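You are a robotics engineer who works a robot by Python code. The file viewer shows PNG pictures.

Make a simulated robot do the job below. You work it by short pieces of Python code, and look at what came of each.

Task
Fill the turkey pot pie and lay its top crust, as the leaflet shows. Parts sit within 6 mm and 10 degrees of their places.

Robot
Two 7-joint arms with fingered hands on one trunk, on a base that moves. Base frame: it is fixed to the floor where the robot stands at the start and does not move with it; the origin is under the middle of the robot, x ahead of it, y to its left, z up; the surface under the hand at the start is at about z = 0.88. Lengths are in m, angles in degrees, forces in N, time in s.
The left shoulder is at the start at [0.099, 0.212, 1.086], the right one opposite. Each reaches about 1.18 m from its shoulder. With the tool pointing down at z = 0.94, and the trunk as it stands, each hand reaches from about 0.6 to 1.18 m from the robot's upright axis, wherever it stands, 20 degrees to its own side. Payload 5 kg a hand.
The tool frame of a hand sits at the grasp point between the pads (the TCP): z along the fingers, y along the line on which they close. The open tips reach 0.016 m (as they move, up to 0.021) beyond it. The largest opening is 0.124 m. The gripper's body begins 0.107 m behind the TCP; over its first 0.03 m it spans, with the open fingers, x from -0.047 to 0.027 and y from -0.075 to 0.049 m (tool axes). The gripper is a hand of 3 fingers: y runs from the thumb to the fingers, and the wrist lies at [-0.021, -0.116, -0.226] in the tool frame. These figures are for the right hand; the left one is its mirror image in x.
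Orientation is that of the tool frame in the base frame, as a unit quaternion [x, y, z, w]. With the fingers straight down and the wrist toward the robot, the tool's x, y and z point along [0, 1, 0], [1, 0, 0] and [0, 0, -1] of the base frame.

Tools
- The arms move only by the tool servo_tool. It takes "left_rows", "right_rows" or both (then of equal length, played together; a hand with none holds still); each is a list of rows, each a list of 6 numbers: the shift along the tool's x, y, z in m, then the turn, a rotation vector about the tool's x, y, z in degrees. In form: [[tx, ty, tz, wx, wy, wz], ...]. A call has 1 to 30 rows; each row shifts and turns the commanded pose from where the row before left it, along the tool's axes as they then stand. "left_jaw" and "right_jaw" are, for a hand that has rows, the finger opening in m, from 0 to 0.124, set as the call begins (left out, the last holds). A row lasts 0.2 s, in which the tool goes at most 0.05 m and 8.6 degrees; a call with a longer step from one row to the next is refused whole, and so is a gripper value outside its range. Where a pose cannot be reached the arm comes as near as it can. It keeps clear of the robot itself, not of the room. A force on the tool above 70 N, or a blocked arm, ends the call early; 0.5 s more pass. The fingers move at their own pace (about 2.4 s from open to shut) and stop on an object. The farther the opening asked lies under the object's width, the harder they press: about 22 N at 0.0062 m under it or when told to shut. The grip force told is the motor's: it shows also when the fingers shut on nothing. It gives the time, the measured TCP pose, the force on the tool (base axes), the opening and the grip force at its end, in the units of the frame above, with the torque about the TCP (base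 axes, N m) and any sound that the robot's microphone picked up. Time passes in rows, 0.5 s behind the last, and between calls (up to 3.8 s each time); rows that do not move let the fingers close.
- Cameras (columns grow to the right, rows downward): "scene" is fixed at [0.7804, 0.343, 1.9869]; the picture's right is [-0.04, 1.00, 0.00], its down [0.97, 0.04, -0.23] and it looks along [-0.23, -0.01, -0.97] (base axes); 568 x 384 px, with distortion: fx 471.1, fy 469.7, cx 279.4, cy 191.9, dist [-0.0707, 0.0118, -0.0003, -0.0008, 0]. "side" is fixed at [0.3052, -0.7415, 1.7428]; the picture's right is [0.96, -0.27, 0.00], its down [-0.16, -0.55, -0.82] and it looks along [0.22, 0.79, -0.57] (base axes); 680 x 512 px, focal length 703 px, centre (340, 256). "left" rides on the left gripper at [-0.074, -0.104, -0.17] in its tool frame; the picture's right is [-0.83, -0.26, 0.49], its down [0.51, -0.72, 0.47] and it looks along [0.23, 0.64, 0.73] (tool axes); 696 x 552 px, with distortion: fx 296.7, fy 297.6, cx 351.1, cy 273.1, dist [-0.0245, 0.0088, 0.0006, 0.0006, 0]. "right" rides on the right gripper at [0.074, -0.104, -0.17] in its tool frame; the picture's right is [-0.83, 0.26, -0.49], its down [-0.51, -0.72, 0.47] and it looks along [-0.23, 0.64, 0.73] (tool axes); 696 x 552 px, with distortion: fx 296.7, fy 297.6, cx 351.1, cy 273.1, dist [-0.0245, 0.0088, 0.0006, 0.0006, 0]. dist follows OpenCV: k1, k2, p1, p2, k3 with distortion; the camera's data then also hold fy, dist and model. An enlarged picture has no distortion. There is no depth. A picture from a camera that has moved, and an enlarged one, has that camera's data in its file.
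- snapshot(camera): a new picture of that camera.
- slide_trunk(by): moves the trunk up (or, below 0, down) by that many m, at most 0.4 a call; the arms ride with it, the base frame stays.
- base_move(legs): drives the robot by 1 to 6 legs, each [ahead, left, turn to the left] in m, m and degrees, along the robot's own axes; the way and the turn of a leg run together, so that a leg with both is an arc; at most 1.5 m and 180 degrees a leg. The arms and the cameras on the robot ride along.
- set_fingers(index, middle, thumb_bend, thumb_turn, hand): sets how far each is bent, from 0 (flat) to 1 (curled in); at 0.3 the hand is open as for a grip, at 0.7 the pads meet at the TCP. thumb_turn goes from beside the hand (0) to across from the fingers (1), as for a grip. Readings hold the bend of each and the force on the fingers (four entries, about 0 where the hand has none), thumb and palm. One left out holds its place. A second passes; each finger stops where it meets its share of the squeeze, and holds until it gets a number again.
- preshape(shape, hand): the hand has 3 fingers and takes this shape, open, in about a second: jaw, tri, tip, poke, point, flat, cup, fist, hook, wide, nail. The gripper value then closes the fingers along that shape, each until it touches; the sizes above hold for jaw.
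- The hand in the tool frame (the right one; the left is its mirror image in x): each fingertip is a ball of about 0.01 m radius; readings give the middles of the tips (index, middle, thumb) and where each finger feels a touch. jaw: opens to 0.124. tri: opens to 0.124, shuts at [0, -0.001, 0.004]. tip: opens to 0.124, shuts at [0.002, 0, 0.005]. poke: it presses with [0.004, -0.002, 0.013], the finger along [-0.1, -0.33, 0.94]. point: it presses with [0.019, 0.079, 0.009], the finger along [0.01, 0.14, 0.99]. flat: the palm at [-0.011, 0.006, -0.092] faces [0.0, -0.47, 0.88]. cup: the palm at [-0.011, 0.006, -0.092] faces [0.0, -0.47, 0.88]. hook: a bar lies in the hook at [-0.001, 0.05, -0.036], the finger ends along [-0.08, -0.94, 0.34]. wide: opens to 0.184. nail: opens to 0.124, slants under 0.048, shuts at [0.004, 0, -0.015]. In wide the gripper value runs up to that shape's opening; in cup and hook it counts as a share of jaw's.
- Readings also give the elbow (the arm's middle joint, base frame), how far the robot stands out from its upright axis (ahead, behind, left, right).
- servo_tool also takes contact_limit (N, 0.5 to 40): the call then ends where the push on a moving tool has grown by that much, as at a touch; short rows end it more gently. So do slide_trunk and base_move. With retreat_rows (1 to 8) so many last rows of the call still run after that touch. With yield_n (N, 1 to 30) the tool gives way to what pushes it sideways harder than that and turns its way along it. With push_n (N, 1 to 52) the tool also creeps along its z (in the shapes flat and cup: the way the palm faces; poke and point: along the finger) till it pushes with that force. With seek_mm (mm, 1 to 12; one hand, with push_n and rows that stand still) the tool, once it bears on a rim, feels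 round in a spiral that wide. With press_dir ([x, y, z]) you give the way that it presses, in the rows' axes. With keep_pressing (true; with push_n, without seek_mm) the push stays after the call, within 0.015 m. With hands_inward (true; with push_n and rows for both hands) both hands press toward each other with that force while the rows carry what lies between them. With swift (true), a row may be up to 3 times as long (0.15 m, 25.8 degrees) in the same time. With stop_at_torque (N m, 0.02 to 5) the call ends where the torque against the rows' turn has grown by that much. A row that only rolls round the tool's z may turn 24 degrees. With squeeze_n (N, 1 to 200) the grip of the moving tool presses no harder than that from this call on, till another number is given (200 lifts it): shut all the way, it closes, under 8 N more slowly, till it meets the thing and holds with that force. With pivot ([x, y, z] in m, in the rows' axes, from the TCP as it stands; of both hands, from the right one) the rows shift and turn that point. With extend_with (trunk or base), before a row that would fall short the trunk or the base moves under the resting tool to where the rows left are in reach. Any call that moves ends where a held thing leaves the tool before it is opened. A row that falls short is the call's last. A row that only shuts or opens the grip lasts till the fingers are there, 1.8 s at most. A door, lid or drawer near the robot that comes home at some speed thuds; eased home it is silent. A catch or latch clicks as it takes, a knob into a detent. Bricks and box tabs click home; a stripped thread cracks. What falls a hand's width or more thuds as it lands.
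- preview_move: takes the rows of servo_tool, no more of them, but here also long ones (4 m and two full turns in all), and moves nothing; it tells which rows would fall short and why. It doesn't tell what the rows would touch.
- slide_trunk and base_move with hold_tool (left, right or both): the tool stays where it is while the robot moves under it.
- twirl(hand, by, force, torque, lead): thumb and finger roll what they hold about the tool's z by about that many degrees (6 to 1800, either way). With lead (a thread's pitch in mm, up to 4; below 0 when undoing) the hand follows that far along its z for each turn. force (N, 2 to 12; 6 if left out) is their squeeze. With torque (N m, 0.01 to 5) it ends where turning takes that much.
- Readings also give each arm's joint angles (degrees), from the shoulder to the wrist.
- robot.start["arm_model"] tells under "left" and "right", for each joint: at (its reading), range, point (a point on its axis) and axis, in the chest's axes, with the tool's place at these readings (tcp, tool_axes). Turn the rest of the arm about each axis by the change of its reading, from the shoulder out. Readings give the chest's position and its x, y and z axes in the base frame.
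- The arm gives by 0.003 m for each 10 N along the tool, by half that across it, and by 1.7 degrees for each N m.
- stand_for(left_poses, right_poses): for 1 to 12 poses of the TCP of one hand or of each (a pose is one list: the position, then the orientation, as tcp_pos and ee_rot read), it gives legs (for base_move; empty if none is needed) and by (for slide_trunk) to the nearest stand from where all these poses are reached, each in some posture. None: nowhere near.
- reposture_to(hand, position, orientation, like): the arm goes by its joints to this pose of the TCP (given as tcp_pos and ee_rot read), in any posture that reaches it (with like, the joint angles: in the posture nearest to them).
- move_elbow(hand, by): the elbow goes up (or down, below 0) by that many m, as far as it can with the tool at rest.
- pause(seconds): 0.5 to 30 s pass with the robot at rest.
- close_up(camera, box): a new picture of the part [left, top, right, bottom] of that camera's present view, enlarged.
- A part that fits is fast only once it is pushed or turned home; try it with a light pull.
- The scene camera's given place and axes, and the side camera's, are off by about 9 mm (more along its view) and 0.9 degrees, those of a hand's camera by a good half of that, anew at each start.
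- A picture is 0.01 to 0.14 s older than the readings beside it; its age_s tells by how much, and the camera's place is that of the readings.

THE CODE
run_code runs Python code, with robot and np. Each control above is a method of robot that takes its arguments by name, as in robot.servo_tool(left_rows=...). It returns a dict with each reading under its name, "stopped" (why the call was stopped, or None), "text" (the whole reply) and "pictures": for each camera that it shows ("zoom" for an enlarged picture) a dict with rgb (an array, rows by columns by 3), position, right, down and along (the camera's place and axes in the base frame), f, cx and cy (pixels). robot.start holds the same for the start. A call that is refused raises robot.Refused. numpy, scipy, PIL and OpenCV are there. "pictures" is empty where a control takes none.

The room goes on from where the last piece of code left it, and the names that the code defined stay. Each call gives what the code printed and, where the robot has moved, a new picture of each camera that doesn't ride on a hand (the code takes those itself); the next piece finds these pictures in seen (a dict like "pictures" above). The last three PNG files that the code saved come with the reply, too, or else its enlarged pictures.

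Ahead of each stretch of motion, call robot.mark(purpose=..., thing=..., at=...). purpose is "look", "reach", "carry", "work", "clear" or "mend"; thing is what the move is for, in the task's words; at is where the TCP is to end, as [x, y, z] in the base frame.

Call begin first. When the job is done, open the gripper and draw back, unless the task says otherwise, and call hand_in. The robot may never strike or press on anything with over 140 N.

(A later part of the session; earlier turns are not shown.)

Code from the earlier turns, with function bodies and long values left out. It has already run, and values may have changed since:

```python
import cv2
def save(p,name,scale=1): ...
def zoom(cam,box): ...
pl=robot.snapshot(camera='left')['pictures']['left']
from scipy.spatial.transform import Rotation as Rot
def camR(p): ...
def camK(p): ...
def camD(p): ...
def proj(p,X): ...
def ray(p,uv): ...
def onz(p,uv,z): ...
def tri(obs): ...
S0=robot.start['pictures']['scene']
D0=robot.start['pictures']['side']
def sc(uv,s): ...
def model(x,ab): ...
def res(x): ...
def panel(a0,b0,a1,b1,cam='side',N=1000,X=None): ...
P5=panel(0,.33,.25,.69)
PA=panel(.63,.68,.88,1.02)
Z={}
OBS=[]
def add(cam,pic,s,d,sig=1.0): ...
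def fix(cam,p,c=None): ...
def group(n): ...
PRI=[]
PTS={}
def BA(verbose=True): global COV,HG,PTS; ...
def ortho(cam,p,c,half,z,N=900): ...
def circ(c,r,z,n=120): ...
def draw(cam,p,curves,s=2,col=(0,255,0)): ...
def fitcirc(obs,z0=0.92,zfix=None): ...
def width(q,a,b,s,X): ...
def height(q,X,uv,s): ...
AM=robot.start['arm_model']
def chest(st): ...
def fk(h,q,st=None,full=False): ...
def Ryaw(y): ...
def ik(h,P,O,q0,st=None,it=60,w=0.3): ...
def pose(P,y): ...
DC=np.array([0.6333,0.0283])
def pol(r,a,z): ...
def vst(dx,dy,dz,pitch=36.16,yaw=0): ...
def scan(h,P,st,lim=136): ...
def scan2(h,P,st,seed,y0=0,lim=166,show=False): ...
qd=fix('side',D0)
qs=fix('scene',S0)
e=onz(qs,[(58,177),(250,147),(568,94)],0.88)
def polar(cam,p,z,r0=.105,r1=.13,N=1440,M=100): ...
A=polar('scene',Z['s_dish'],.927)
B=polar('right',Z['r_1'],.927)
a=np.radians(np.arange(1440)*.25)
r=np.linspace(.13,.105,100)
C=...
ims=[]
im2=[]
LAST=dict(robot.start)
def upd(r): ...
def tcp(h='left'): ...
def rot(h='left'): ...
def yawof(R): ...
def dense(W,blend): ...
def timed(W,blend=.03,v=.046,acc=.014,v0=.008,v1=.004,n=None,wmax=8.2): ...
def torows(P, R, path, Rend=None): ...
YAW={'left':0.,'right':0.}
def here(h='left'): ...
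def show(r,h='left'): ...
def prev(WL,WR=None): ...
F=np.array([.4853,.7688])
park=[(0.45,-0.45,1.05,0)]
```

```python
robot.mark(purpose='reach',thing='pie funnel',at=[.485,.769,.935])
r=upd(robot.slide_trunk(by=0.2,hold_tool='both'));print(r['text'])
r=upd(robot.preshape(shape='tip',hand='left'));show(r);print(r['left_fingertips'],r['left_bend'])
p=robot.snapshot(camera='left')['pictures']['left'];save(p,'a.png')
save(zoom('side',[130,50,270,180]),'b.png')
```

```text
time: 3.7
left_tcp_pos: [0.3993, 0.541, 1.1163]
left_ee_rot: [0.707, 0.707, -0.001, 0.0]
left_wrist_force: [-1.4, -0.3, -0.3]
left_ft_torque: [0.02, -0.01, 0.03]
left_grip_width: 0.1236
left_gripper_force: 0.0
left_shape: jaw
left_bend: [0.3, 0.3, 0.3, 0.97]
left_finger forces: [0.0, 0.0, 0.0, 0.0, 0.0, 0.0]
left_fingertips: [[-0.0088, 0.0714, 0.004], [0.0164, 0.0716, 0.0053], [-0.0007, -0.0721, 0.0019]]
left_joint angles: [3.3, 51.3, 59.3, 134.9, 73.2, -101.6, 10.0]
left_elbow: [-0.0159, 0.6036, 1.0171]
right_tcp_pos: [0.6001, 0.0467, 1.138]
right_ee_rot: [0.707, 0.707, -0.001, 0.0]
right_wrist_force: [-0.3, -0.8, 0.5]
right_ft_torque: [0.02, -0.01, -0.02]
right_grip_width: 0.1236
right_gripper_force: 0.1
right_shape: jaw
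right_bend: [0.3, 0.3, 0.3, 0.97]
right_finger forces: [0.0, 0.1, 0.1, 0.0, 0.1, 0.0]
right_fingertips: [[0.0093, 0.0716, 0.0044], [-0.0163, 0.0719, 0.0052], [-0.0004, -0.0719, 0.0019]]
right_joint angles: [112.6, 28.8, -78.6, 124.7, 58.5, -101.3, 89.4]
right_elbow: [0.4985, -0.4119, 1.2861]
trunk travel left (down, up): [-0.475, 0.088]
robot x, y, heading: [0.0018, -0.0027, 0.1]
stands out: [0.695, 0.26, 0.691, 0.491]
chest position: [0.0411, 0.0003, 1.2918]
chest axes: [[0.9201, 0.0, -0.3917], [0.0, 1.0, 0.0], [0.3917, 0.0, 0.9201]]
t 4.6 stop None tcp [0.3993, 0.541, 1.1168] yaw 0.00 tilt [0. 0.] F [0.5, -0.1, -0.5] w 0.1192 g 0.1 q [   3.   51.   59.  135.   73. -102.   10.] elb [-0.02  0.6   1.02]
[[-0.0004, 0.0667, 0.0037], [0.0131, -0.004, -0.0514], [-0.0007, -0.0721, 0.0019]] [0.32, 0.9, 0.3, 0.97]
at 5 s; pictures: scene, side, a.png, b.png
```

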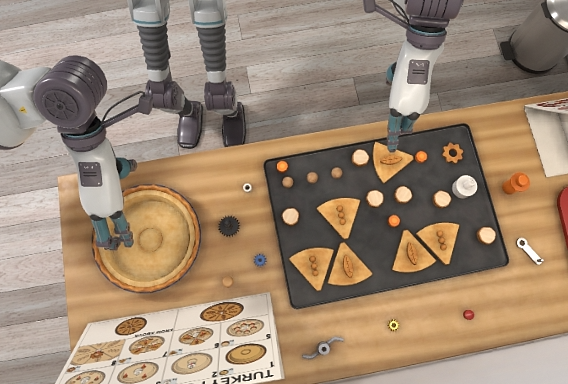

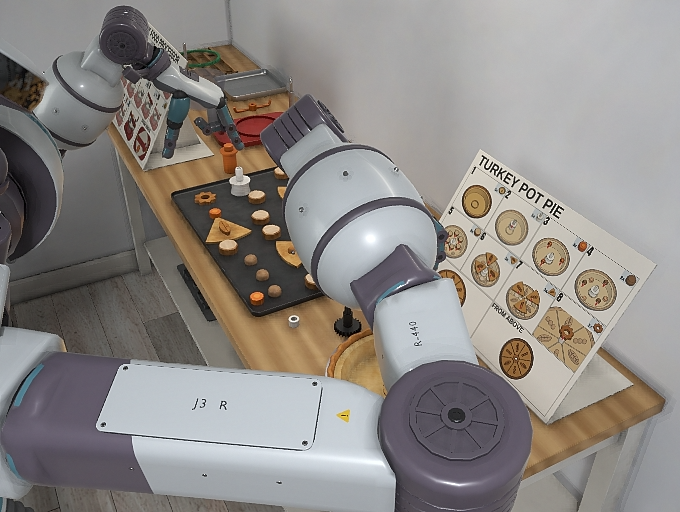

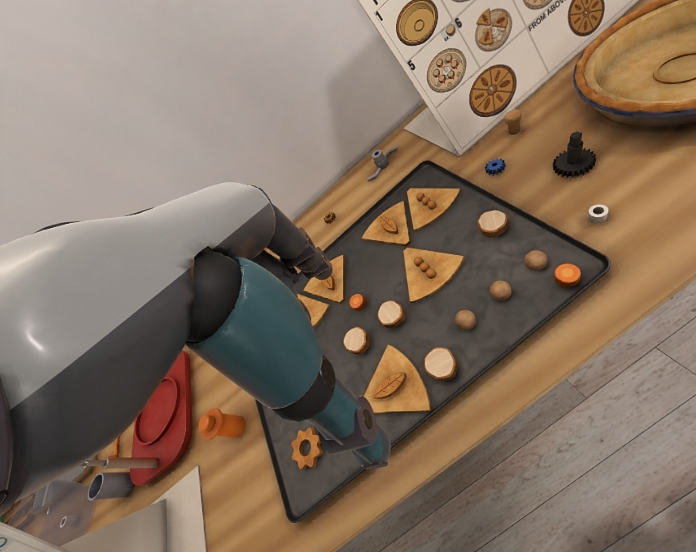

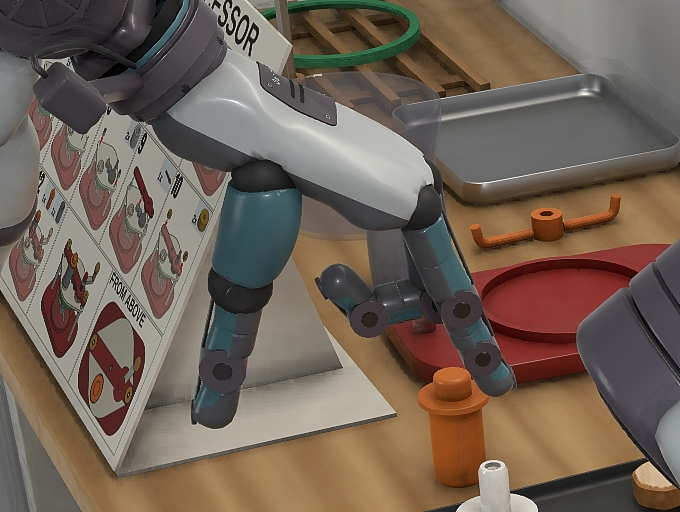

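```python
ST=dict(LAST)
park=[(0.40,-0.48,1.05,0)]
def prev(WL,WR=None):
    kw={'left_rows':torows(tcp(),rot(),np.array(WL,float))}
    if WR is not None:
        WR=list(WR)+[WR[-1]]*(len(WL)-len(WR));kw['right_rows']=torows(tcp('right'),rot('right'),np.array(WR,float))
    print([l for l in robot.preview_move(**kw)['text'].split('\n') if 'fingertips at' not in l])
prev([(*F,1.0,-15),(*F,.935,-15),(*F,1.03,-15),(*DC,1.03,-70),(*DC,.94,-70),(*DC,1.02,-70),(.447,.331,.98,-77),(.447,.331,.895,-77),(.447,.331,.98,-77),(*pol(.075,191.7,.98),-78),(*pol(.075,191.7,.9),-78)],park)
prev([(*F,1.0,-15),(*DC,1.03,-70),(*pol(.075,-48.3,.98),-138),(*pol(.075,-48.3,.9),-138),(*pol(.068,101.7,.98),-168),(*pol(.068,101.7,.94),-168),(.68,.41,.98,-77),(*pol(.068,-18.3,.98),72),(*pol(.068,-18.3,.94),72)],park)
def swivel(P,y,seeds=30,h='left'):
    rg=np.array(AM[h]['range']);out=[];rs=np.random.RandomState(0)
    for s in range(seeds):
        q0=np.array([rs.uniform(-30,150),rs.uniform(20,120),rs.uniform(-90,90),110,70,-70,rs.uniform(-50,90)])
        q,e,m=ik(h,np.array(P),Ryaw(y),q0,it=40,w=0)
        if e<.001: out.append((q,m,fk(h,q,full=True)[2][3]))
    out.sort(key=lambda o:o[2][2])
    for q,m,el in out[::max(1,len(out)//8)]: print('  ',np.round(q),round(m),np.round(el,2))
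for P,y in [((*F,.94),-15),((*DC,.94),-70),((*DC,.94),12),((.69,.01,.94),72),((.63,.1,.94),-168),((.447,.331,.895),-77)]:
    print(P,y);swivel(P,y)
```

```text
['right hand would fall short: row 1, 2, 3, 4, 5, 6 (row 1: joint 4 at its end (1 is at the shoulder); short by 0.358 m and 0.0 degrees; another posture of the arm reaches the last pose; with extend_with the robot looks for a place from which the rows are in reach)']
['right hand would fall short: row 1, 2, 3 (row 1: joint 4 at its end (1 is at the shoulder); short by 0.358 m and 0.0 degrees; another posture of the arm reaches the last pose; with extend_with the robot looks for a place from which the rows are in reach)']
(np.float64(0.4853), np.float64(0.7688), 0.94) -15
   [  37.   35.   54.   91.   46. -109.  -52.] 6 [0.17 0.51 0.93]
   [  29.   40.   50.   91.   56. -102.  -46.] 13 [0.12 0.54 0.94]
   [ 25.  43.  49.  91.  60. -99. -44.] 16 [0.1  0.56 0.95]
   [ 16.  48.  46.  91.  69. -90. -40.] 25 [0.05 0.59 0.98]
   [  5.  55.  45.  91.  78. -80. -37.] 35 [0.   0.62 1.04]
   [ -1.  59.  45.  91.  83. -75. -36.] 40 [-0.01  0.63  1.07]
   [-24.  68.  51.  91.  96. -60. -36.] 42 [-0.04  0.67  1.16]
   [ 90. 104. -88.  91. 123. -39. -46.] 41 [-0.02  0.68  1.32]
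   [ 70. 105. -74.  91. 132. -35. -51.] 32 [0.   0.68 1.35]
   [ 64. 105. -70.  91. 135. -34. -53.] 29 [0.01 0.68 1.36]
(np.float64(0.6333), np.float64(0.0283), 0.94) -70
   [  48.   -3.   -6.  113.   36. -114.  -41.] 1 [0.29 0.18 0.86]
   [  48.   -0.   -8.  113.   39. -112.  -39.] 3 [0.29 0.2  0.87]
   [  49.    5.  -12.  113.   43. -109.  -35.] 6 [0.3  0.24 0.87]
   [ 58.  26. -32. 113.  61. -89. -19.] 26 [0.33 0.41 0.94]
   [ 61.  30. -37. 113.  63. -85. -17.] 30 [0.34 0.43 0.96]
   [ 62.  32. -39. 113.  65. -82. -16.] 31 [0.35 0.44 0.98]
   [ 66.  35. -44. 113.  67. -78. -14.] 31 [0.35 0.46 1.  ]
   [ 75.  41. -57. 113.  72. -69. -10.] 31 [0.37 0.5  1.06]
   [ 81.  43. -65. 113.  74. -64.  -8.] 31 [0.38 0.52 1.1 ]
   [-48. 142.  50. 113.  97. -22.  -4.] 5 [0.44 0.48 1.39]
(np.float64(0.6333), np.float64(0.0283), 0.94) 12
   [  44.    1.  -26.  122.  -13. -111.   31.] 4 [0.26 0.2  0.85]
   [  36.  -23.  -12.  122.  -33. -100.    5.] 0 [0.19 0.02 0.87]
   [  36.  -23.  -12.  122.  -33. -100.    5.] 0 [0.19 0.02 0.87]
   [  56.   18.  -41.  122.    6. -112.   55.] 3 [0.33 0.34 0.91]
   [  58.   20.  -44.  122.    9. -112.   59.] 3 [0.34 0.35 0.92]
   [  62.   23.  -49.  122.   13. -111.   64.] 4 [0.36 0.38 0.95]
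   [  71.   30.  -60.  122.   22. -108.   75.] 7 [0.39 0.42 1.01]
   [  77.   32.  -66.  122.   26. -105.   80.] 10 [0.41 0.44 1.04]
   [  83.   34.  -73.  122.   31. -102.   86.] 13 [0.43 0.45 1.09]
   [ 110.   35. -103.  122.   44.  -88.  105.] 22 [0.47 0.46 1.25]
(0.69, 0.01, 0.94) 72
   [ 107.   19.  -96.   97.   64. -115.  149.] 0 [0.52 0.33 1.23]
   [ 107.   19.  -97.   97.   65. -115.  149.] 0 [0.52 0.33 1.23]
   [ 107.   19.  -97.   97.   65. -115.  149.] 0 [0.52 0.33 1.23]
   [ 107.   19.  -97.   97.   65. -115.  149.] 0 [0.52 0.33 1.23]
   [ 107.   18.  -97.   97.   65. -115.  149.] 0 [0.52 0.33 1.23]
   [ 107.   18.  -97.   97.   65. -114.  149.] 1 [0.52 0.33 1.23]
   [ 107.   18.  -97.   97.   65. -114.  149.] 1 [0.52 0.33 1.23]
   [ 107.   18.  -97.   97.   65. -114.  149.] 1 [0.52 0.33 1.23]
   [ 108.   18.  -98.   97.   65. -114.  149.] 1 [0.52 0.33 1.23]
   [ 108.   18.  -98.   97.   66. -114.  149.] 1 [0.52 0.33 1.24]
   [ 108.   18.  -98.   97.   66. -113.  150.] 2 [0.52 0.33 1.24]
   [ 109.   18.  -99.   97.   67. -113.  150.] 2 [0.52 0.33 1.24]
   [ 110.   18. -100.   97.   68. -112.  150.] 3 [0.52 0.33 1.25]
   [ 111.   18. -102.   97.   69. -111.  151.] 4 [0.53 0.33 1.26]
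   [ 125.   13. -119.   97.   82.  -96.  155.] 17 [0.53 0.29 1.36]
(0.63, 0.1, 0.94) -168
   [  85.   30.  -63.   89.  101. -115. -105.] 0 [0.45 0.42 1.1 ]
   [  85.   30.  -63.   89.  101. -115. -105.] 0 [0.45 0.42 1.1 ]
   [  85.   30.  -63.   89.  101. -115. -105.] 0 [0.45 0.42 1.1 ]
   [  85.   30.  -63.   89.  101. -115. -105.] 0 [0.45 0.42 1.1 ]
   [  85.   30.  -63.   89.  101. -115. -105.] 0 [0.45 0.42 1.1 ]
   [  85.   30.  -63.   89.  101. -115. -105.] 0 [0.45 0.42 1.1 ]
   [  85.   30.  -63.   89.  101. -115. -105.] 0 [0.45 0.42 1.1 ]
   [  85.   30.  -63.   89.  101. -115. -105.] 0 [0.45 0.42 1.1 ]
   [  89.   31.  -69.   89.  105. -111. -106.] 4 [0.45 0.43 1.12]
   [  90.   32.  -71.   89.  106. -110. -107.] 5 [0.46 0.44 1.13]
(0.447, 0.331, 0.895) -77
   [  22.   25.   21.  127.   72. -115.  -55.] 0 [0.09 0.43 0.86]
   [  22.   26.   20.  127.   73. -114.  -54.] 1 [0.08 0.44 0.86]
   [  21.   28.   19.  127.   74. -111.  -54.] 4 [0.08 0.45 0.87]
   [ 14.  46.  12. 127.  84. -92. -50.] 17 [0.05 0.56 0.96]
   [ 13.  50.  11. 127.  85. -88. -49.] 17 [0.04 0.58 0.98]
   [  9.  67.   5. 127.  93. -70. -49.] 17 [0.05 0.65 1.09]
   [ 16.  86. -14. 127. 104. -49. -52.] 17 [0.09 0.69 1.24]
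   [ 48.  89. -48. 127. 105. -46. -53.] 17 [0.1  0.69 1.26]
   [ 73.  89. -73. 127. 106. -45. -54.] 17 [0.1  0.69 1.26]
   [ 82.  89. -82. 127. 106. -45. -54.] 17 [0.1  0.69 1.27]
at 5 s; pictures: scene, side
```

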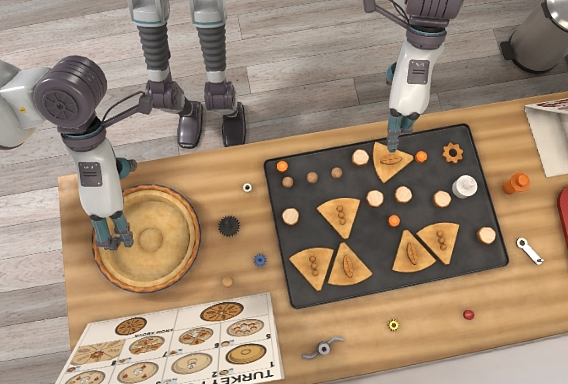

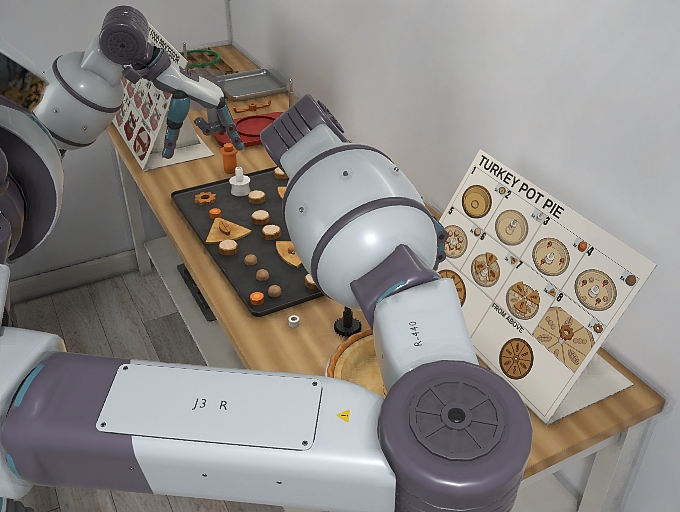

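```python
LOG=[]
def go(W,h='left',jaw=None,blend=.03,tail=0,n=None,quiet=False,dry=False,tk={},**kw):
    path=timed([here(h)]+list(W),blend,n=n,**tk)
    rows=torows(tcp(h),rot(h),path)+[[0.]*6]*tail
    if dry:
        print(len(rows),[l for l in robot.preview_move(**{h+'_rows':rows[:30]})['text'].split('\n') if 'fingertips at' not in l]);return
    assert len(rows)<=30,len(rows)
    a={h+'_rows':rows}
    if jaw is not None: a[h+'_jaw']=jaw
    r=upd(robot.servo_tool(**a,**kw));YAW[h]=path[-1][3];LOG.append({k:v for k,v in r.items() if k!='pictures'})
    if not quiet: show(r,h)
    return r
pR=timed([here('right'),(0.62,-0.22,1.09,-8),(0.56,-0.52,1.02,-15)],.1)
pL=timed([here(),(*F,1.05,-20),(*F,.985,-20)],.04,n=len(pR))
rl=torows(tcp(),rot(),pL);rr=torows(tcp('right'),rot('right'),pR)
t=robot.preview_move(left_rows=rl,right_rows=rr)['text'];print(len(rl),t)
if 'every row' in t:
    robot.mark(purpose='reach',thing='pie funnel',at=[.485,.769,.935])
    r=upd(robot.servo_tool(left_rows=rl,right_rows=rr,left_jaw=0.042));YAW['left']=-20;show(r);show(r,'right');print(r['left_fingertips'],r['chest position'])
    V1=robot.snapshot(camera='left')['pictures']['left'];save(V1,'a.png',1.6)
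    Z['d_h1']=zoom('side',[170,70,310,200]);save(Z['d_h1'],'b.png',1.5)
```

```text
16 every row is in reach
left fingertips at the last pose, as now bent (base frame): [[0.548, 0.745, 0.982], [0.486, 0.782, 1.037], [0.417, 0.794, 0.984]]
right fingertips at the last pose, as now bent (base frame): [[0.63, -0.529, 1.015], [0.625, -0.554, 1.014], [0.49, -0.501, 1.017]]
t 8.3 stop None tcp [0.485, 0.7681, 0.9868] yaw -19.70 tilt [-0.23  0.12] F [-0.5, -0.8, -0.8] w 0.0407 g 0.0 q [  5.  59.  46.  90.  82. -84. -40.] elb [0.01 0.63 1.07]
t 8.3 stop None tcp [0.5595, -0.5194, 1.0164] yaw -14.86 tilt [0.11 0.23] F [-0.3, -0.5, 0.1] w 0.1236 g 0.0 q [ 99.  97. -83. 125.  58. -58.  54.] elb [ 0.04 -0.69  1.3 ]
[[-0.0008, 0.0303, 0.0048], [0.0132, -0.0035, -0.0569], [-0.0001, -0.0316, 0.004]] [0.0405, 0.0004, 1.2926]
at 8 s; pictures: scene, side, a.png, b.png
```

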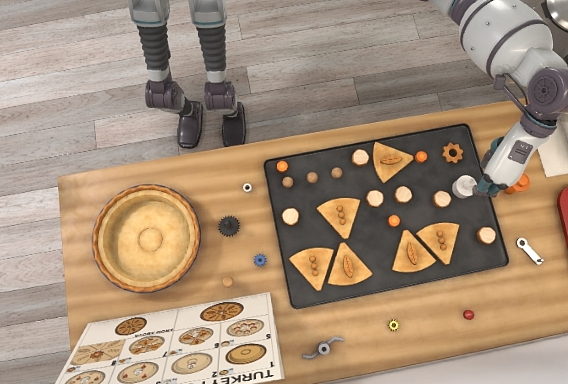

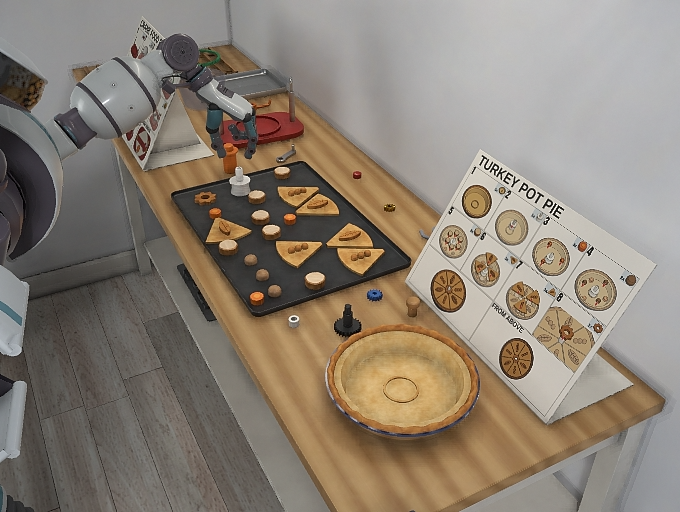

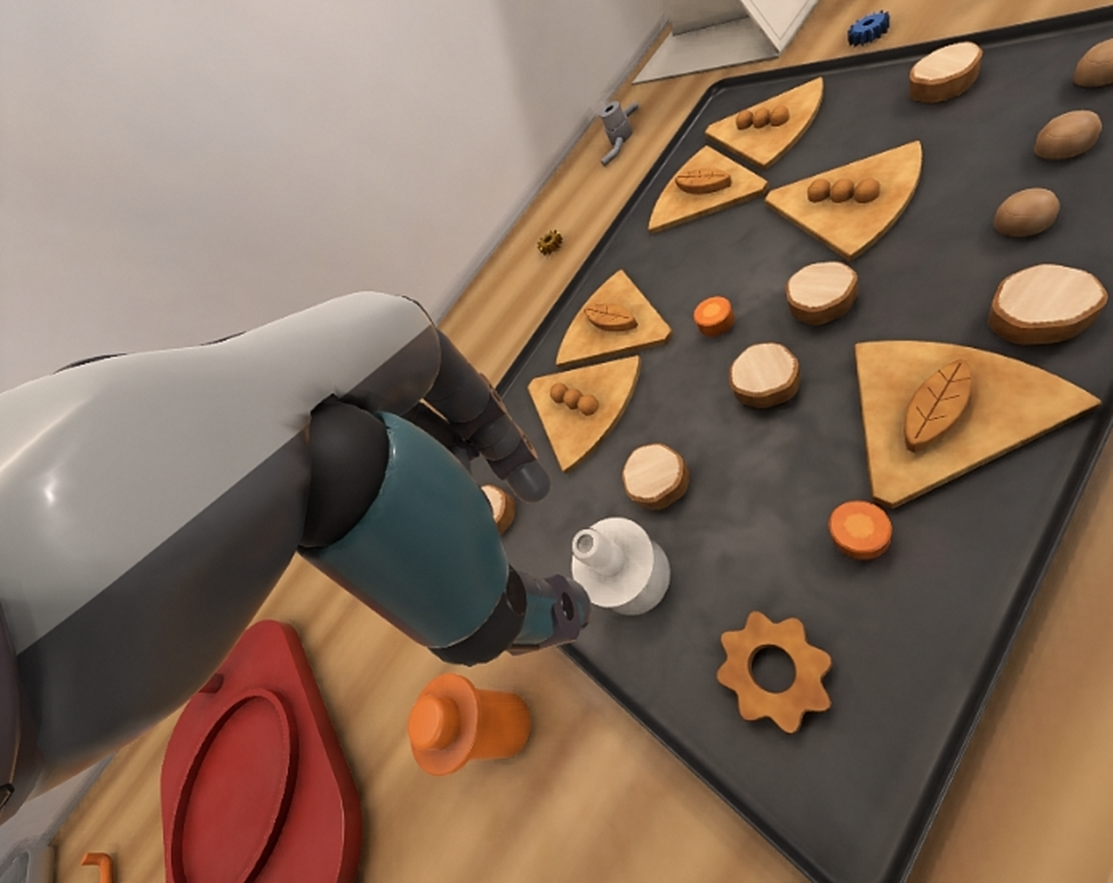

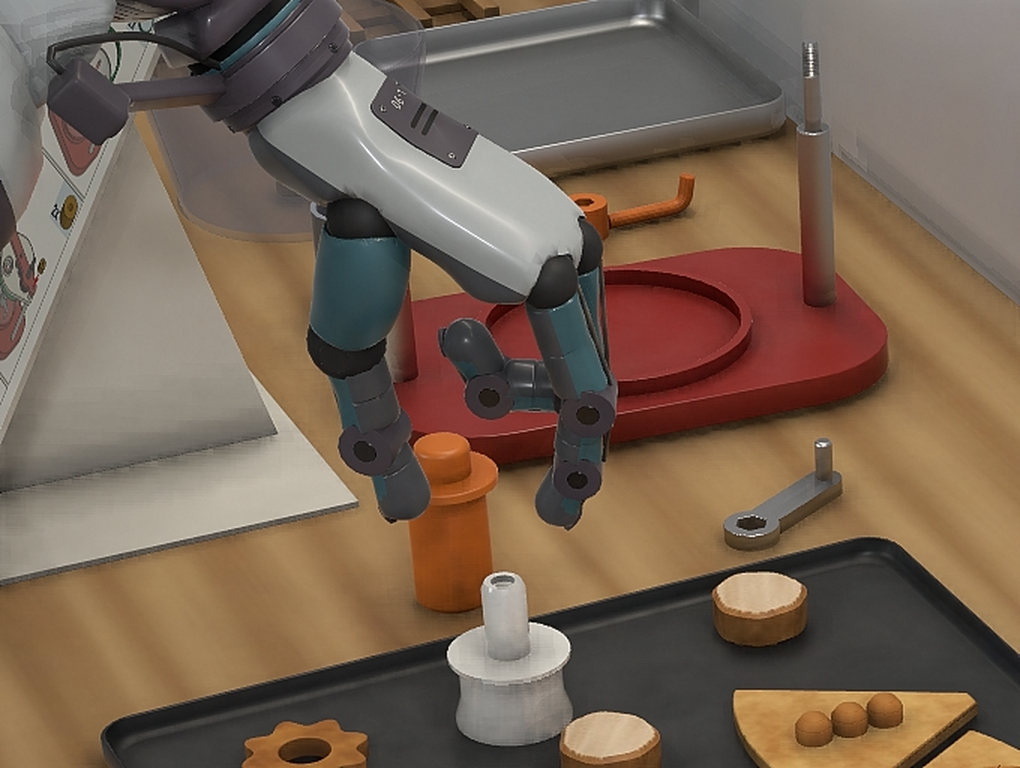

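```python
def blob(cam,p,X,kind,dbg=None):
    half=.028 if kind=='T' else .013;N=200
    im=cv2.GaussianBlur(ortho(cam,p,X,half,X[2],N),(0,0),1.2).astype(float)
    f=(im[...,2] if kind=='T' else im[...,1]/(im[...,0]+1))
    u=(np.arange(N)+.5)/N*2*half-half;c=np.zeros(2)
    for it in range(3):
        rr=np.hypot(u[:,None]-c[0],u[None,:]-c[1])
        if kind=='T': hi=np.median(f[rr<.01]);lo=np.percentile(f[(rr>.018)&(rr<.022)],40)
        else: hi=np.median(f[rr<.004]);lo=np.median(f[(rr>.008)&(rr<.011)])
        m=((f>(hi*.6+lo*.4 if kind=='T' else (hi+lo)/2))&(rr<(.023 if kind=='T' else .010))).astype(np.uint8)
        n,lab,stt,cen=cv2.connectedComponentsWithStats(m);k=1+np.argmax(stt[1:,4]);c=(cen[k][::-1]+.5)/N*2*half-half
    R=np.sqrt(stt[k,4]/np.pi)*2*half/N
    if dbg is not None:
        o=im.astype(np.uint8).copy();cs,_=cv2.findContours((lab==k).astype(np.uint8),0,1);cv2.drawContours(o,cs,-1,(0,255,0),1);dbg.append(o)
    Y=np.r_[X[0]-c[0],X[1]-c[1],X[2]];return proj(fix(cam,p),Y)[0],R,Y
dbg=[];new=[]
for o in OBS:
    if group(o[2]) in('C','T'):
        uv,R,Y=blob(o[0],o[1],PTS[o[2]],o[2][0],dbg);ok=np.abs(uv-o[3]).max()<2.5
        if not ok: print(o[0],o[2],np.round(uv-o[3],1),round(R*1000,1))
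        new.append((o[0],o[1],o[2],uv if ok else o[3],.7 if ok else 1.5))
    else: new.append(o)
OBS=new
def zat(cam,X,half):
    base={'scene':fix('scene',S0),'side':fix('side',D0)}.get(cam) or fix(cam,robot.snapshot(camera=cam)['pictures'][cam])
    uv=proj(base,X)[0];H,W=base['rgb'].shape[:2];hy=half*H/W
    c=np.clip(uv,[half,hy],[W-half,H-hy])
    return zoom(cam,[int(round(v)) for v in(c[0]-half,c[1]-hy,c[0]+half,c[1]+hy)])
Z['l1a']=zoom('left',[320,30,600,260]);Z['l1b']=zoom('left',[320,200,696,480])
save(Z['l1a'],'a.png',1.6);save(Z['l1b'],'b.png',1.6)
Z['d_4']=zoom('side',[265,165,415,305]);save(Z['d_4'],'c.png',1.7)
```

```text
at 8 s; pictures: a.png, b.png, c.png
```

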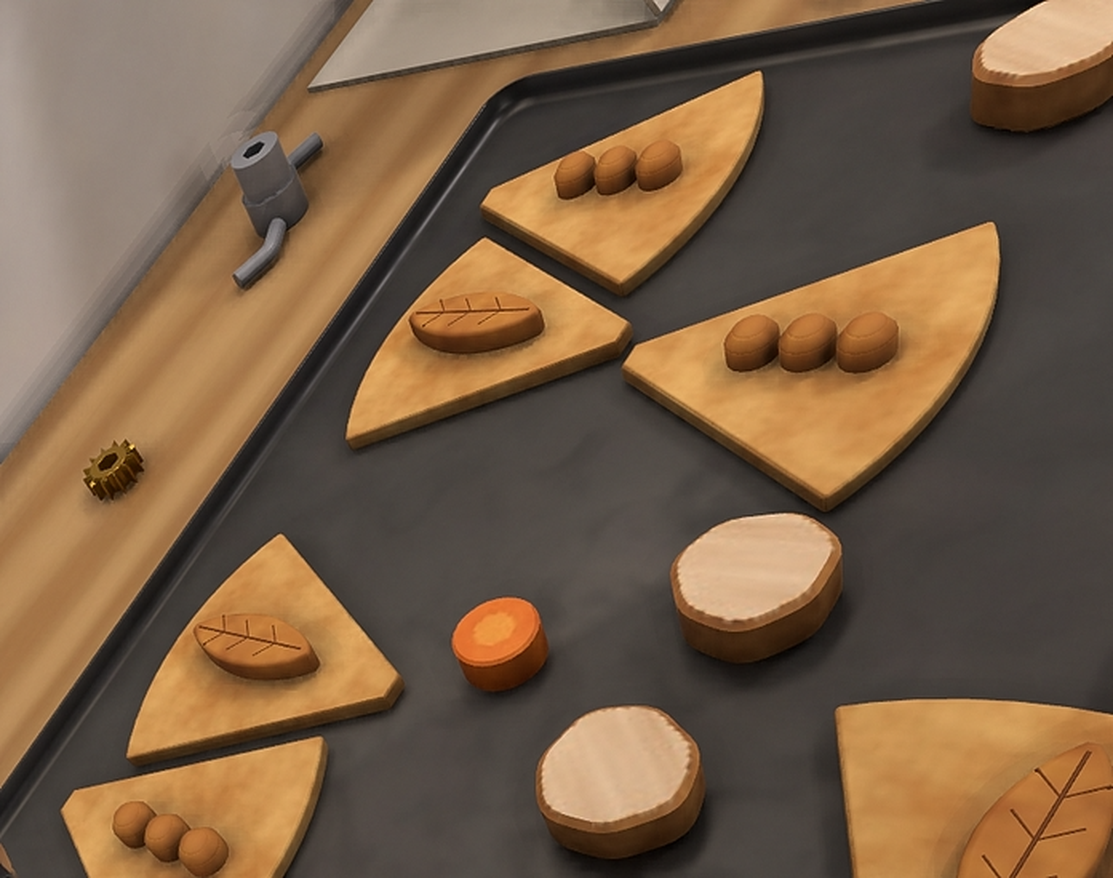

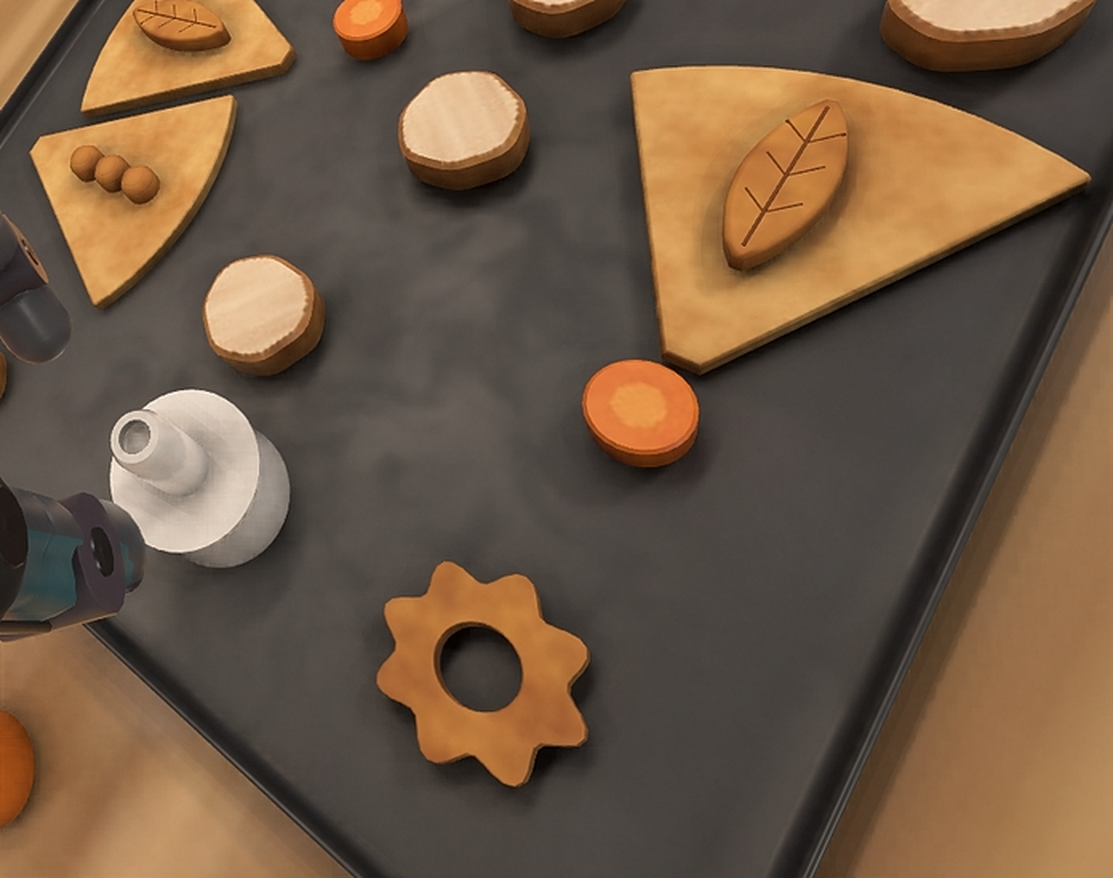

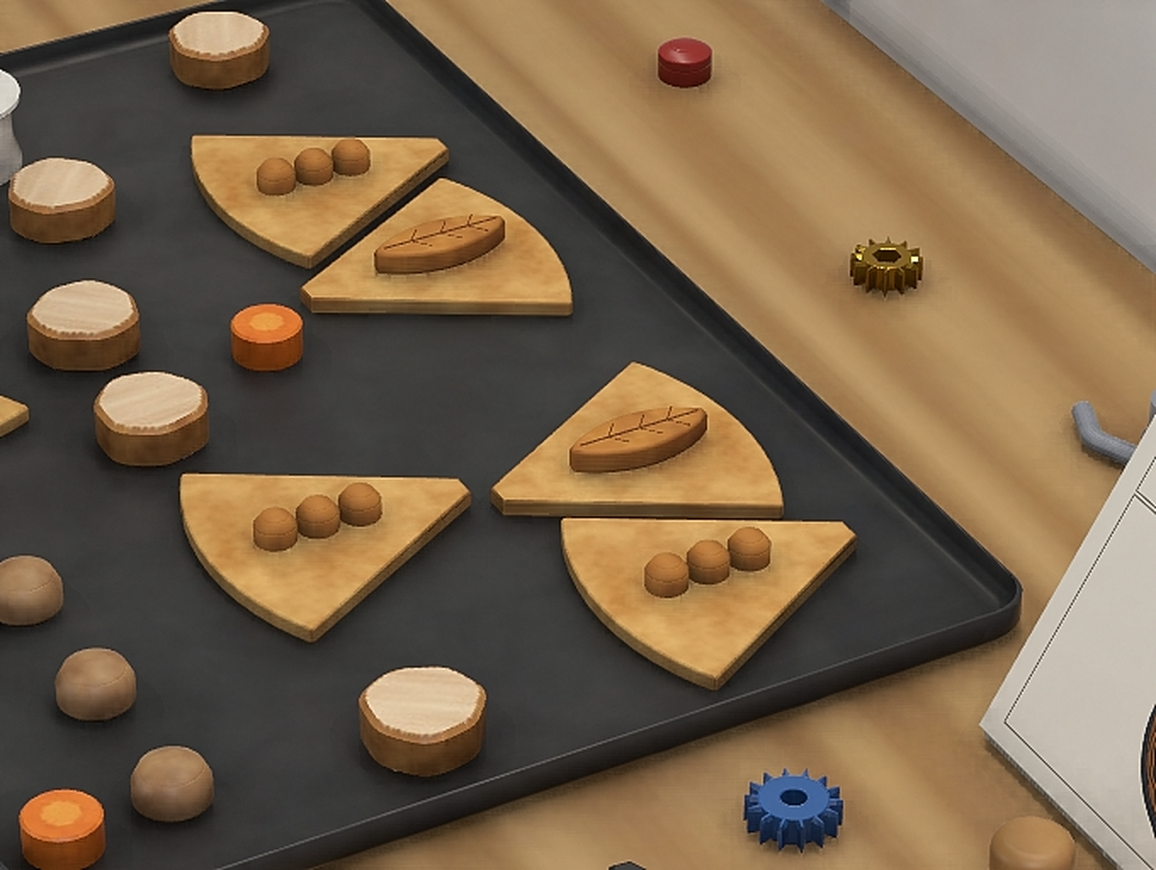

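```python
def addblobs(cam,p,names,sig=.8):
    for n in names:
        uv,R,Y=blob(cam,p,PTS[n],n[0]);uv,R,Y=blob(cam,p,Y,n[0]);OBS.append((cam,p,n,uv,sig));print(n,np.round((Y-PTS[n])*1000,1),round(R*1000,1),end='; ')
    print()
add('left',Z['l1a'],1.6,dict(prop=(254,150),B2a=(761,71),B2b=(622,285),B2c=(493,189),B2d=(481,205),L1a=(485,238),L1b=(346,437),L1c=(630,324),L1d=(615,339),B1a=(994,222),B1b=(824,498),B1c=(636,346),B1d=(622,366),L2a=(280,534),L2b=(127,756),L2c=(401,677),L2d=(385,698),B3a=(324,737),B3c=(75,791),B3d=(61,811),gold=(108,462)))
add('left',Z['l1b'],1.6,dict(ring=(478,666),fun=(134,437),L3b=(631,73),L3a=(1089,176),L3d=(664,353),L3c=(698,364),B3b=(95,302)))
addblobs('left',Z['l1a'],['C3','T3','T4']);addblobs('left',Z['l1b'],['C2','T5','T4'])
addblobs('left',V1,['T1','T2'],.5)
add('side',Z['d_4'],1.7,dict(gold=(886,255),blue=(793,797),B3b=(192,136),B3a=(309,257),B3d=(439,139),B3c=(448,149),L2b=(441,178),L2a=(572,303),L1b=(632,362),L1a=(783,506),B1b=(181,474),B1a=(311,630),B1d=(460,479),B1c=(470,492),B2b=(561,518),B2a=(714,677),B2d=(844,522),B2c=(856,536)))
addblobs('side',Z['d_4'],['T1','T6','C1','C3'])
add('left',V1,1.6,dict(blue=(868,22)),.6)
Z['d_dish']=zoom('side',[315,315,490,445]);Z['s_dish2']=zoom('scene',[60,175,235,300])
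sd=BA()
for n in['fun','ring','dish','C1','C2','T6']: print(n,np.round(PTS[n],4))
def tips(h='left'): return tcp(h)+np.array(LAST[h+'_fingertips'])@rot(h).T
def ballcurve(cam,p,X,r=.01):
    d=X-fix(cam,p)['position'];d/=np.linalg.norm(d);a=np.cross(d,[0,0,1.]);a/=np.linalg.norm(a);b=np.cross(d,a);t=np.linspace(0,2*np.pi,40)[:,None]
    return X+r*(np.cos(t)*a+np.sin(t)*b)
def tipview(cam,half,s=1.6,extra=[]):
    z=zat(cam,tcp()+[0,0,0.0],half);return z,draw(cam,z,[ballcurve(cam,z,X) for X in tips()]+extra,s)
z,im=tipview('left',90);save(im,'a.png');Z['lt1']=z
z,im=tipview('side',50);save(im,'b.png');Z['dt1']=z
save(Z['d_dish'],'c.png',1.7)
```

```text
C3 [ 4.3 -3.2  0. ] 6.1; T3 [ 3.7 -3.3  0. ] 18.1; T4 [ 4.  -2.7  0. ] 18.1; 
C2 [ 2.3 -1.7  0. ] 6.1; T5 [ 3.2 -2.1  0. ] 18.1; T4 [ 4.  -2.7  0. ] 18.1; 
T1 [ 5.2 -7.2  0. ] 18.2; T2 [ 2.9 -4.3  0. ] 18.2; 
T1 [-0.4  0.9  0. ] 18.0; T6 [-0.5  0.9  0. ] 18.0; C1 [-0.5  0.5  0. ] 6.1; C3 [-0.3  0.3  0. ] 6.0; 
scene [-5.2 -4.9 17.3] [-0.42  0.22 -0.55] sd [3.  3.4 3. ]
side [-1.6  0.2 12.4] [-0.03 -0.21 -0.05] sd [3.3 2.6 3.9]
left [ 3.4 -3.3 -1.3] [ 0.18 -0.55 -0.64] sd [2.1 1.9 2.5]
right [ 3.3 -2.5  3.6] [-0.3  -0.17 -0.4 ] sd [2.1 2.1 2.4]
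{'W': np.float64(0.8945093114518583), 'C': np.float64(0.9023190955273397), 'T': np.float64(0.9052736184321678)} [0.0026288  0.00262899 0.00262533] cost 48.972061070395384 395
  out side fBM [-3.4  4.1]
  out left L1d [0.5 1.6]
fun [0.4885 0.7596 0.9507]
ring [0.4013 0.7399 0.8972]
dish [0.6303 0.0279 0.895 ]
C1 [0.4482 0.3285 0.9024]
C2 [0.4138 0.6617 0.9023]
T6 [0.6014 0.8068 0.9053]
at 8 s; pictures: a.png, b.png, c.png
```

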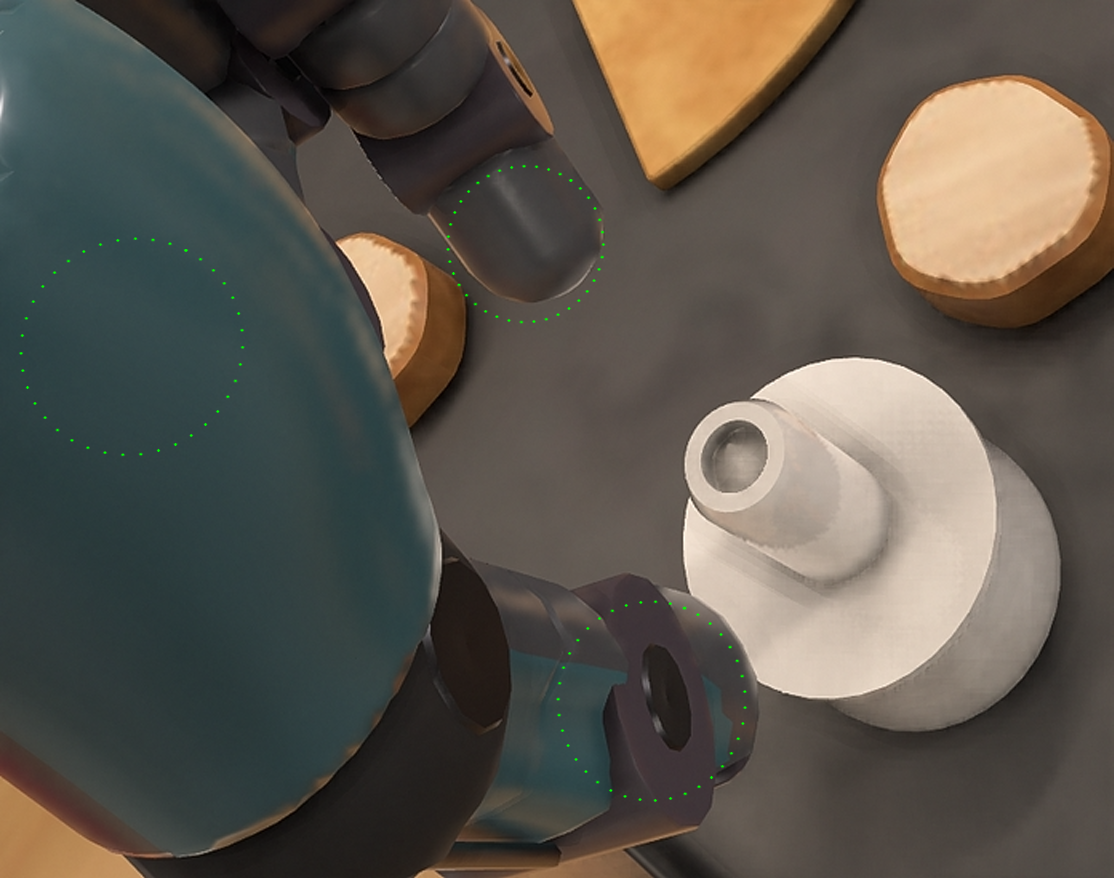

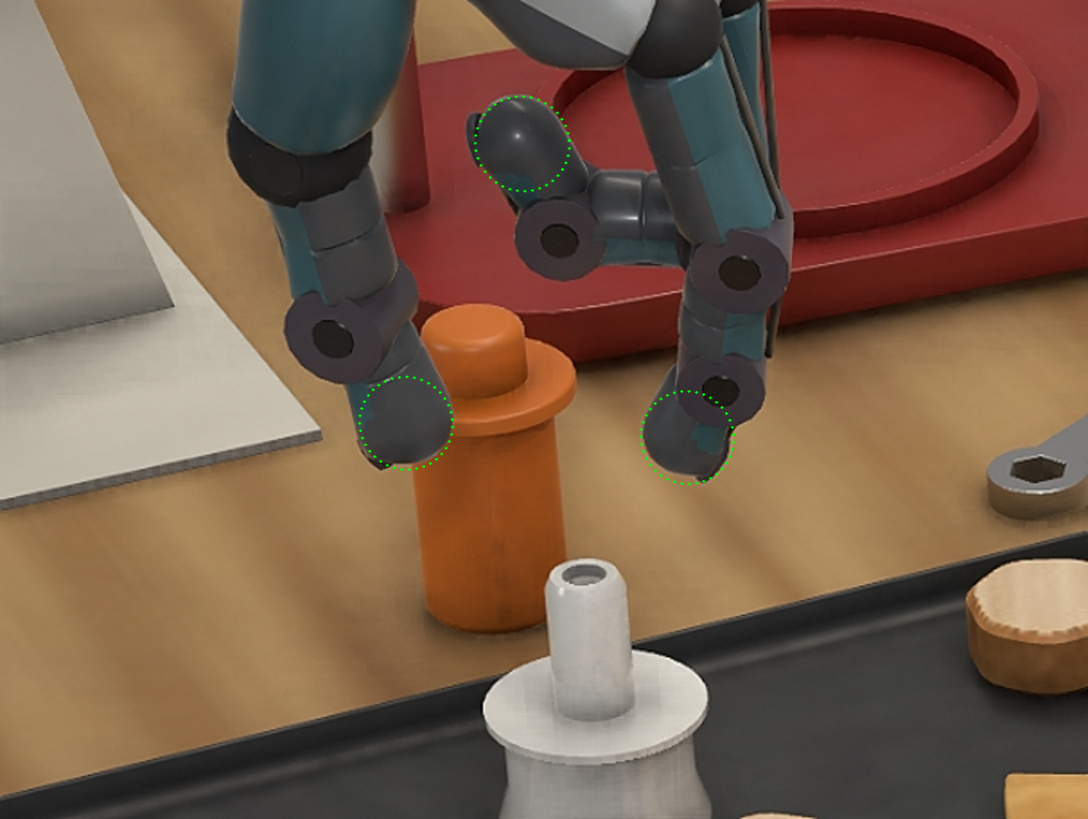

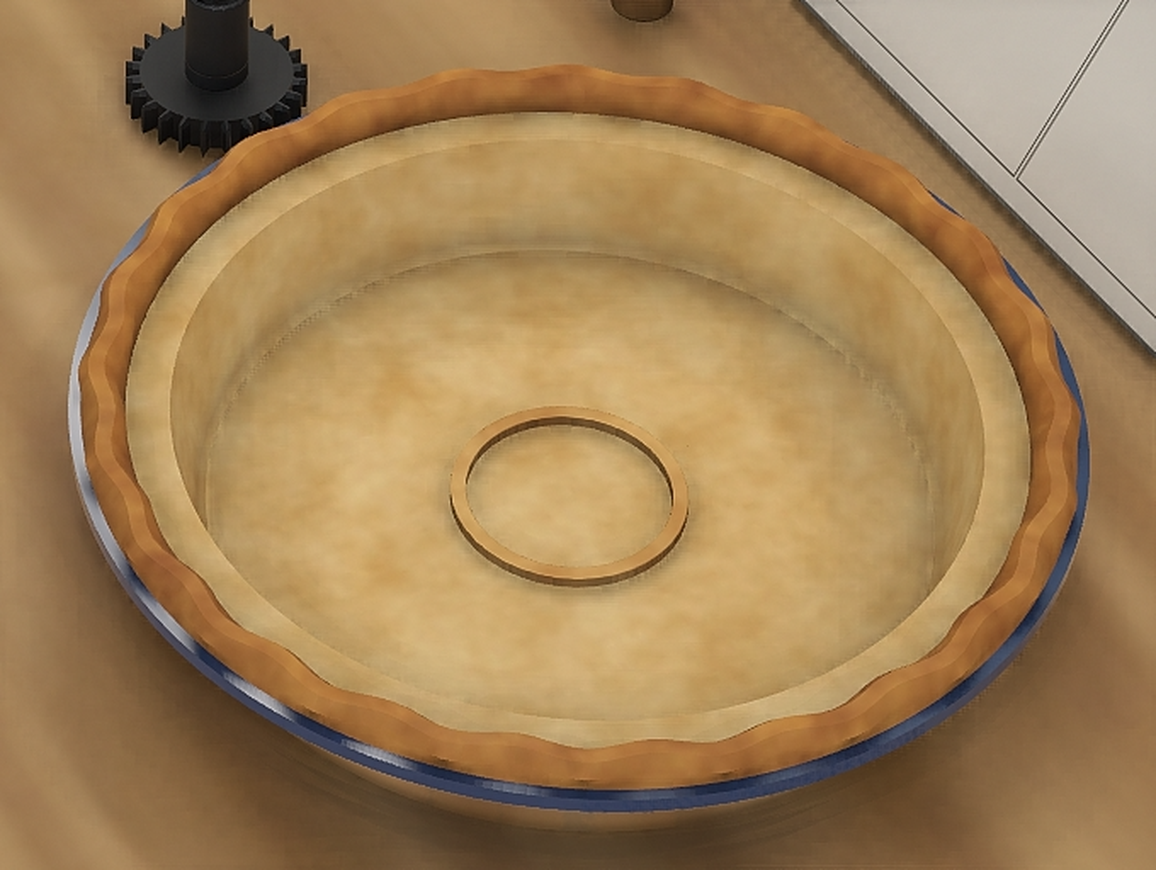

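```python
def known(cam,p,X,uv,s,sigmm=1.0):
    X=np.array(X);uv=sc(uv,s);sg=sigmm*1e-3*p['f']/np.linalg.norm(X-p['position'])
    PRI.append(lambda P,h,C:(proj(fix(cam,p,C[cam]),X)[0]-uv)/sg)
T=tips()
known('side',Z['dt1'],T[1],(521,143),1.6,.7);known('side',Z['dt1'],T[2],(404,418),1.6,.7);known('side',Z['dt1'],T[0],(689,430),1.6,.7)
known('left',Z['lt1'],T[0],(526,227),1.6,.7);known('left',Z['lt1'],T[2],(655,690),1.6,1.0)
add('side',Z['d_dish'],1.7,dict(dish=(569,492)))
add('left',Z['lt1'],1.6,dict(fun=(735,456)))
sd=BA()
for n in['fun','ring','dish','C1','C2','T6']: print(n,np.round(PTS[n],4))
z,im=tipview('scene',45,2);save(im,'a.png');Z['st1']=z
save(Z['s_dish2'],'b.png',2)
def fitc(tag,obs,z0=.92):
    x,f=fitcirc(obs,z0);print(tag,x,f);return x
fitc('disc',[('scene',Z['s_t2'],2,[(602,370),(744,372),(668,303),(678,439)]),('side',Z['dt1'],1.6,[(483,712),(708,700),(600,757)]),('left',Z['lt1'],1.6,[(855,358),(997,510),(835,698),(683,552)])])
fitc('base',[('scene',Z['s_t2'],2,[(574,385),(640,454),(595,433),(590,345)]),('side',Z['d_t1'],1.7,[(471,338),(560,378),(500,368),(620,368)]),('left',Z['lt1'],1.6,[(1060,570),(925,731)])],.885)
```

```text
scene [-4.4 -5.  18.2] [-0.42  0.21 -0.65] sd [2.9 3.2 1.3]
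side [-4.7  1.4 12.7] [-0.03 -0.3  -0.12] sd [2.2 1.7 2. ]
left [ 3.1 -1.4 -0.4] [ 0.13 -0.6  -0.73] sd [0.6 0.7 0.7]
right [ 2.4 -2.2  4. ] [-0.2  -0.13 -0.4 ] sd [1.6 1.6 1.2]
{'W': np.float64(0.8927787368017766), 'C': np.float64(0.9005878928583093), 'T': np.float64(0.9035511788676709)} [0.00059598 0.00062559 0.00059544] cost 52.991001418283915 409
  out side fBM [-3.3  4.1]
  out left L1d [0.5 1.7]
fun [0.4884 0.7609 0.9488]
ring [0.4012 0.7413 0.8955]
dish [0.6296 0.0285 0.895 ]
C1 [0.4474 0.3295 0.9007]
C2 [0.4136 0.663  0.9006]
T6 [0.6017 0.8079 0.9036]
disc [0.4886 0.7611 0.9169 0.0249] [-0.   0.4 -0.1  0.1 -0.1 -0.  -0.  -0.   0.2 -0.2 -0.2]
base [0.4886 0.7609 0.8862 0.0238] [-0.1 -0.3 -0.4  0.2  0.2 -0.4 -0.7  1.1  0.1  0.1]
at 8 s; pictures: a.png, b.png
```

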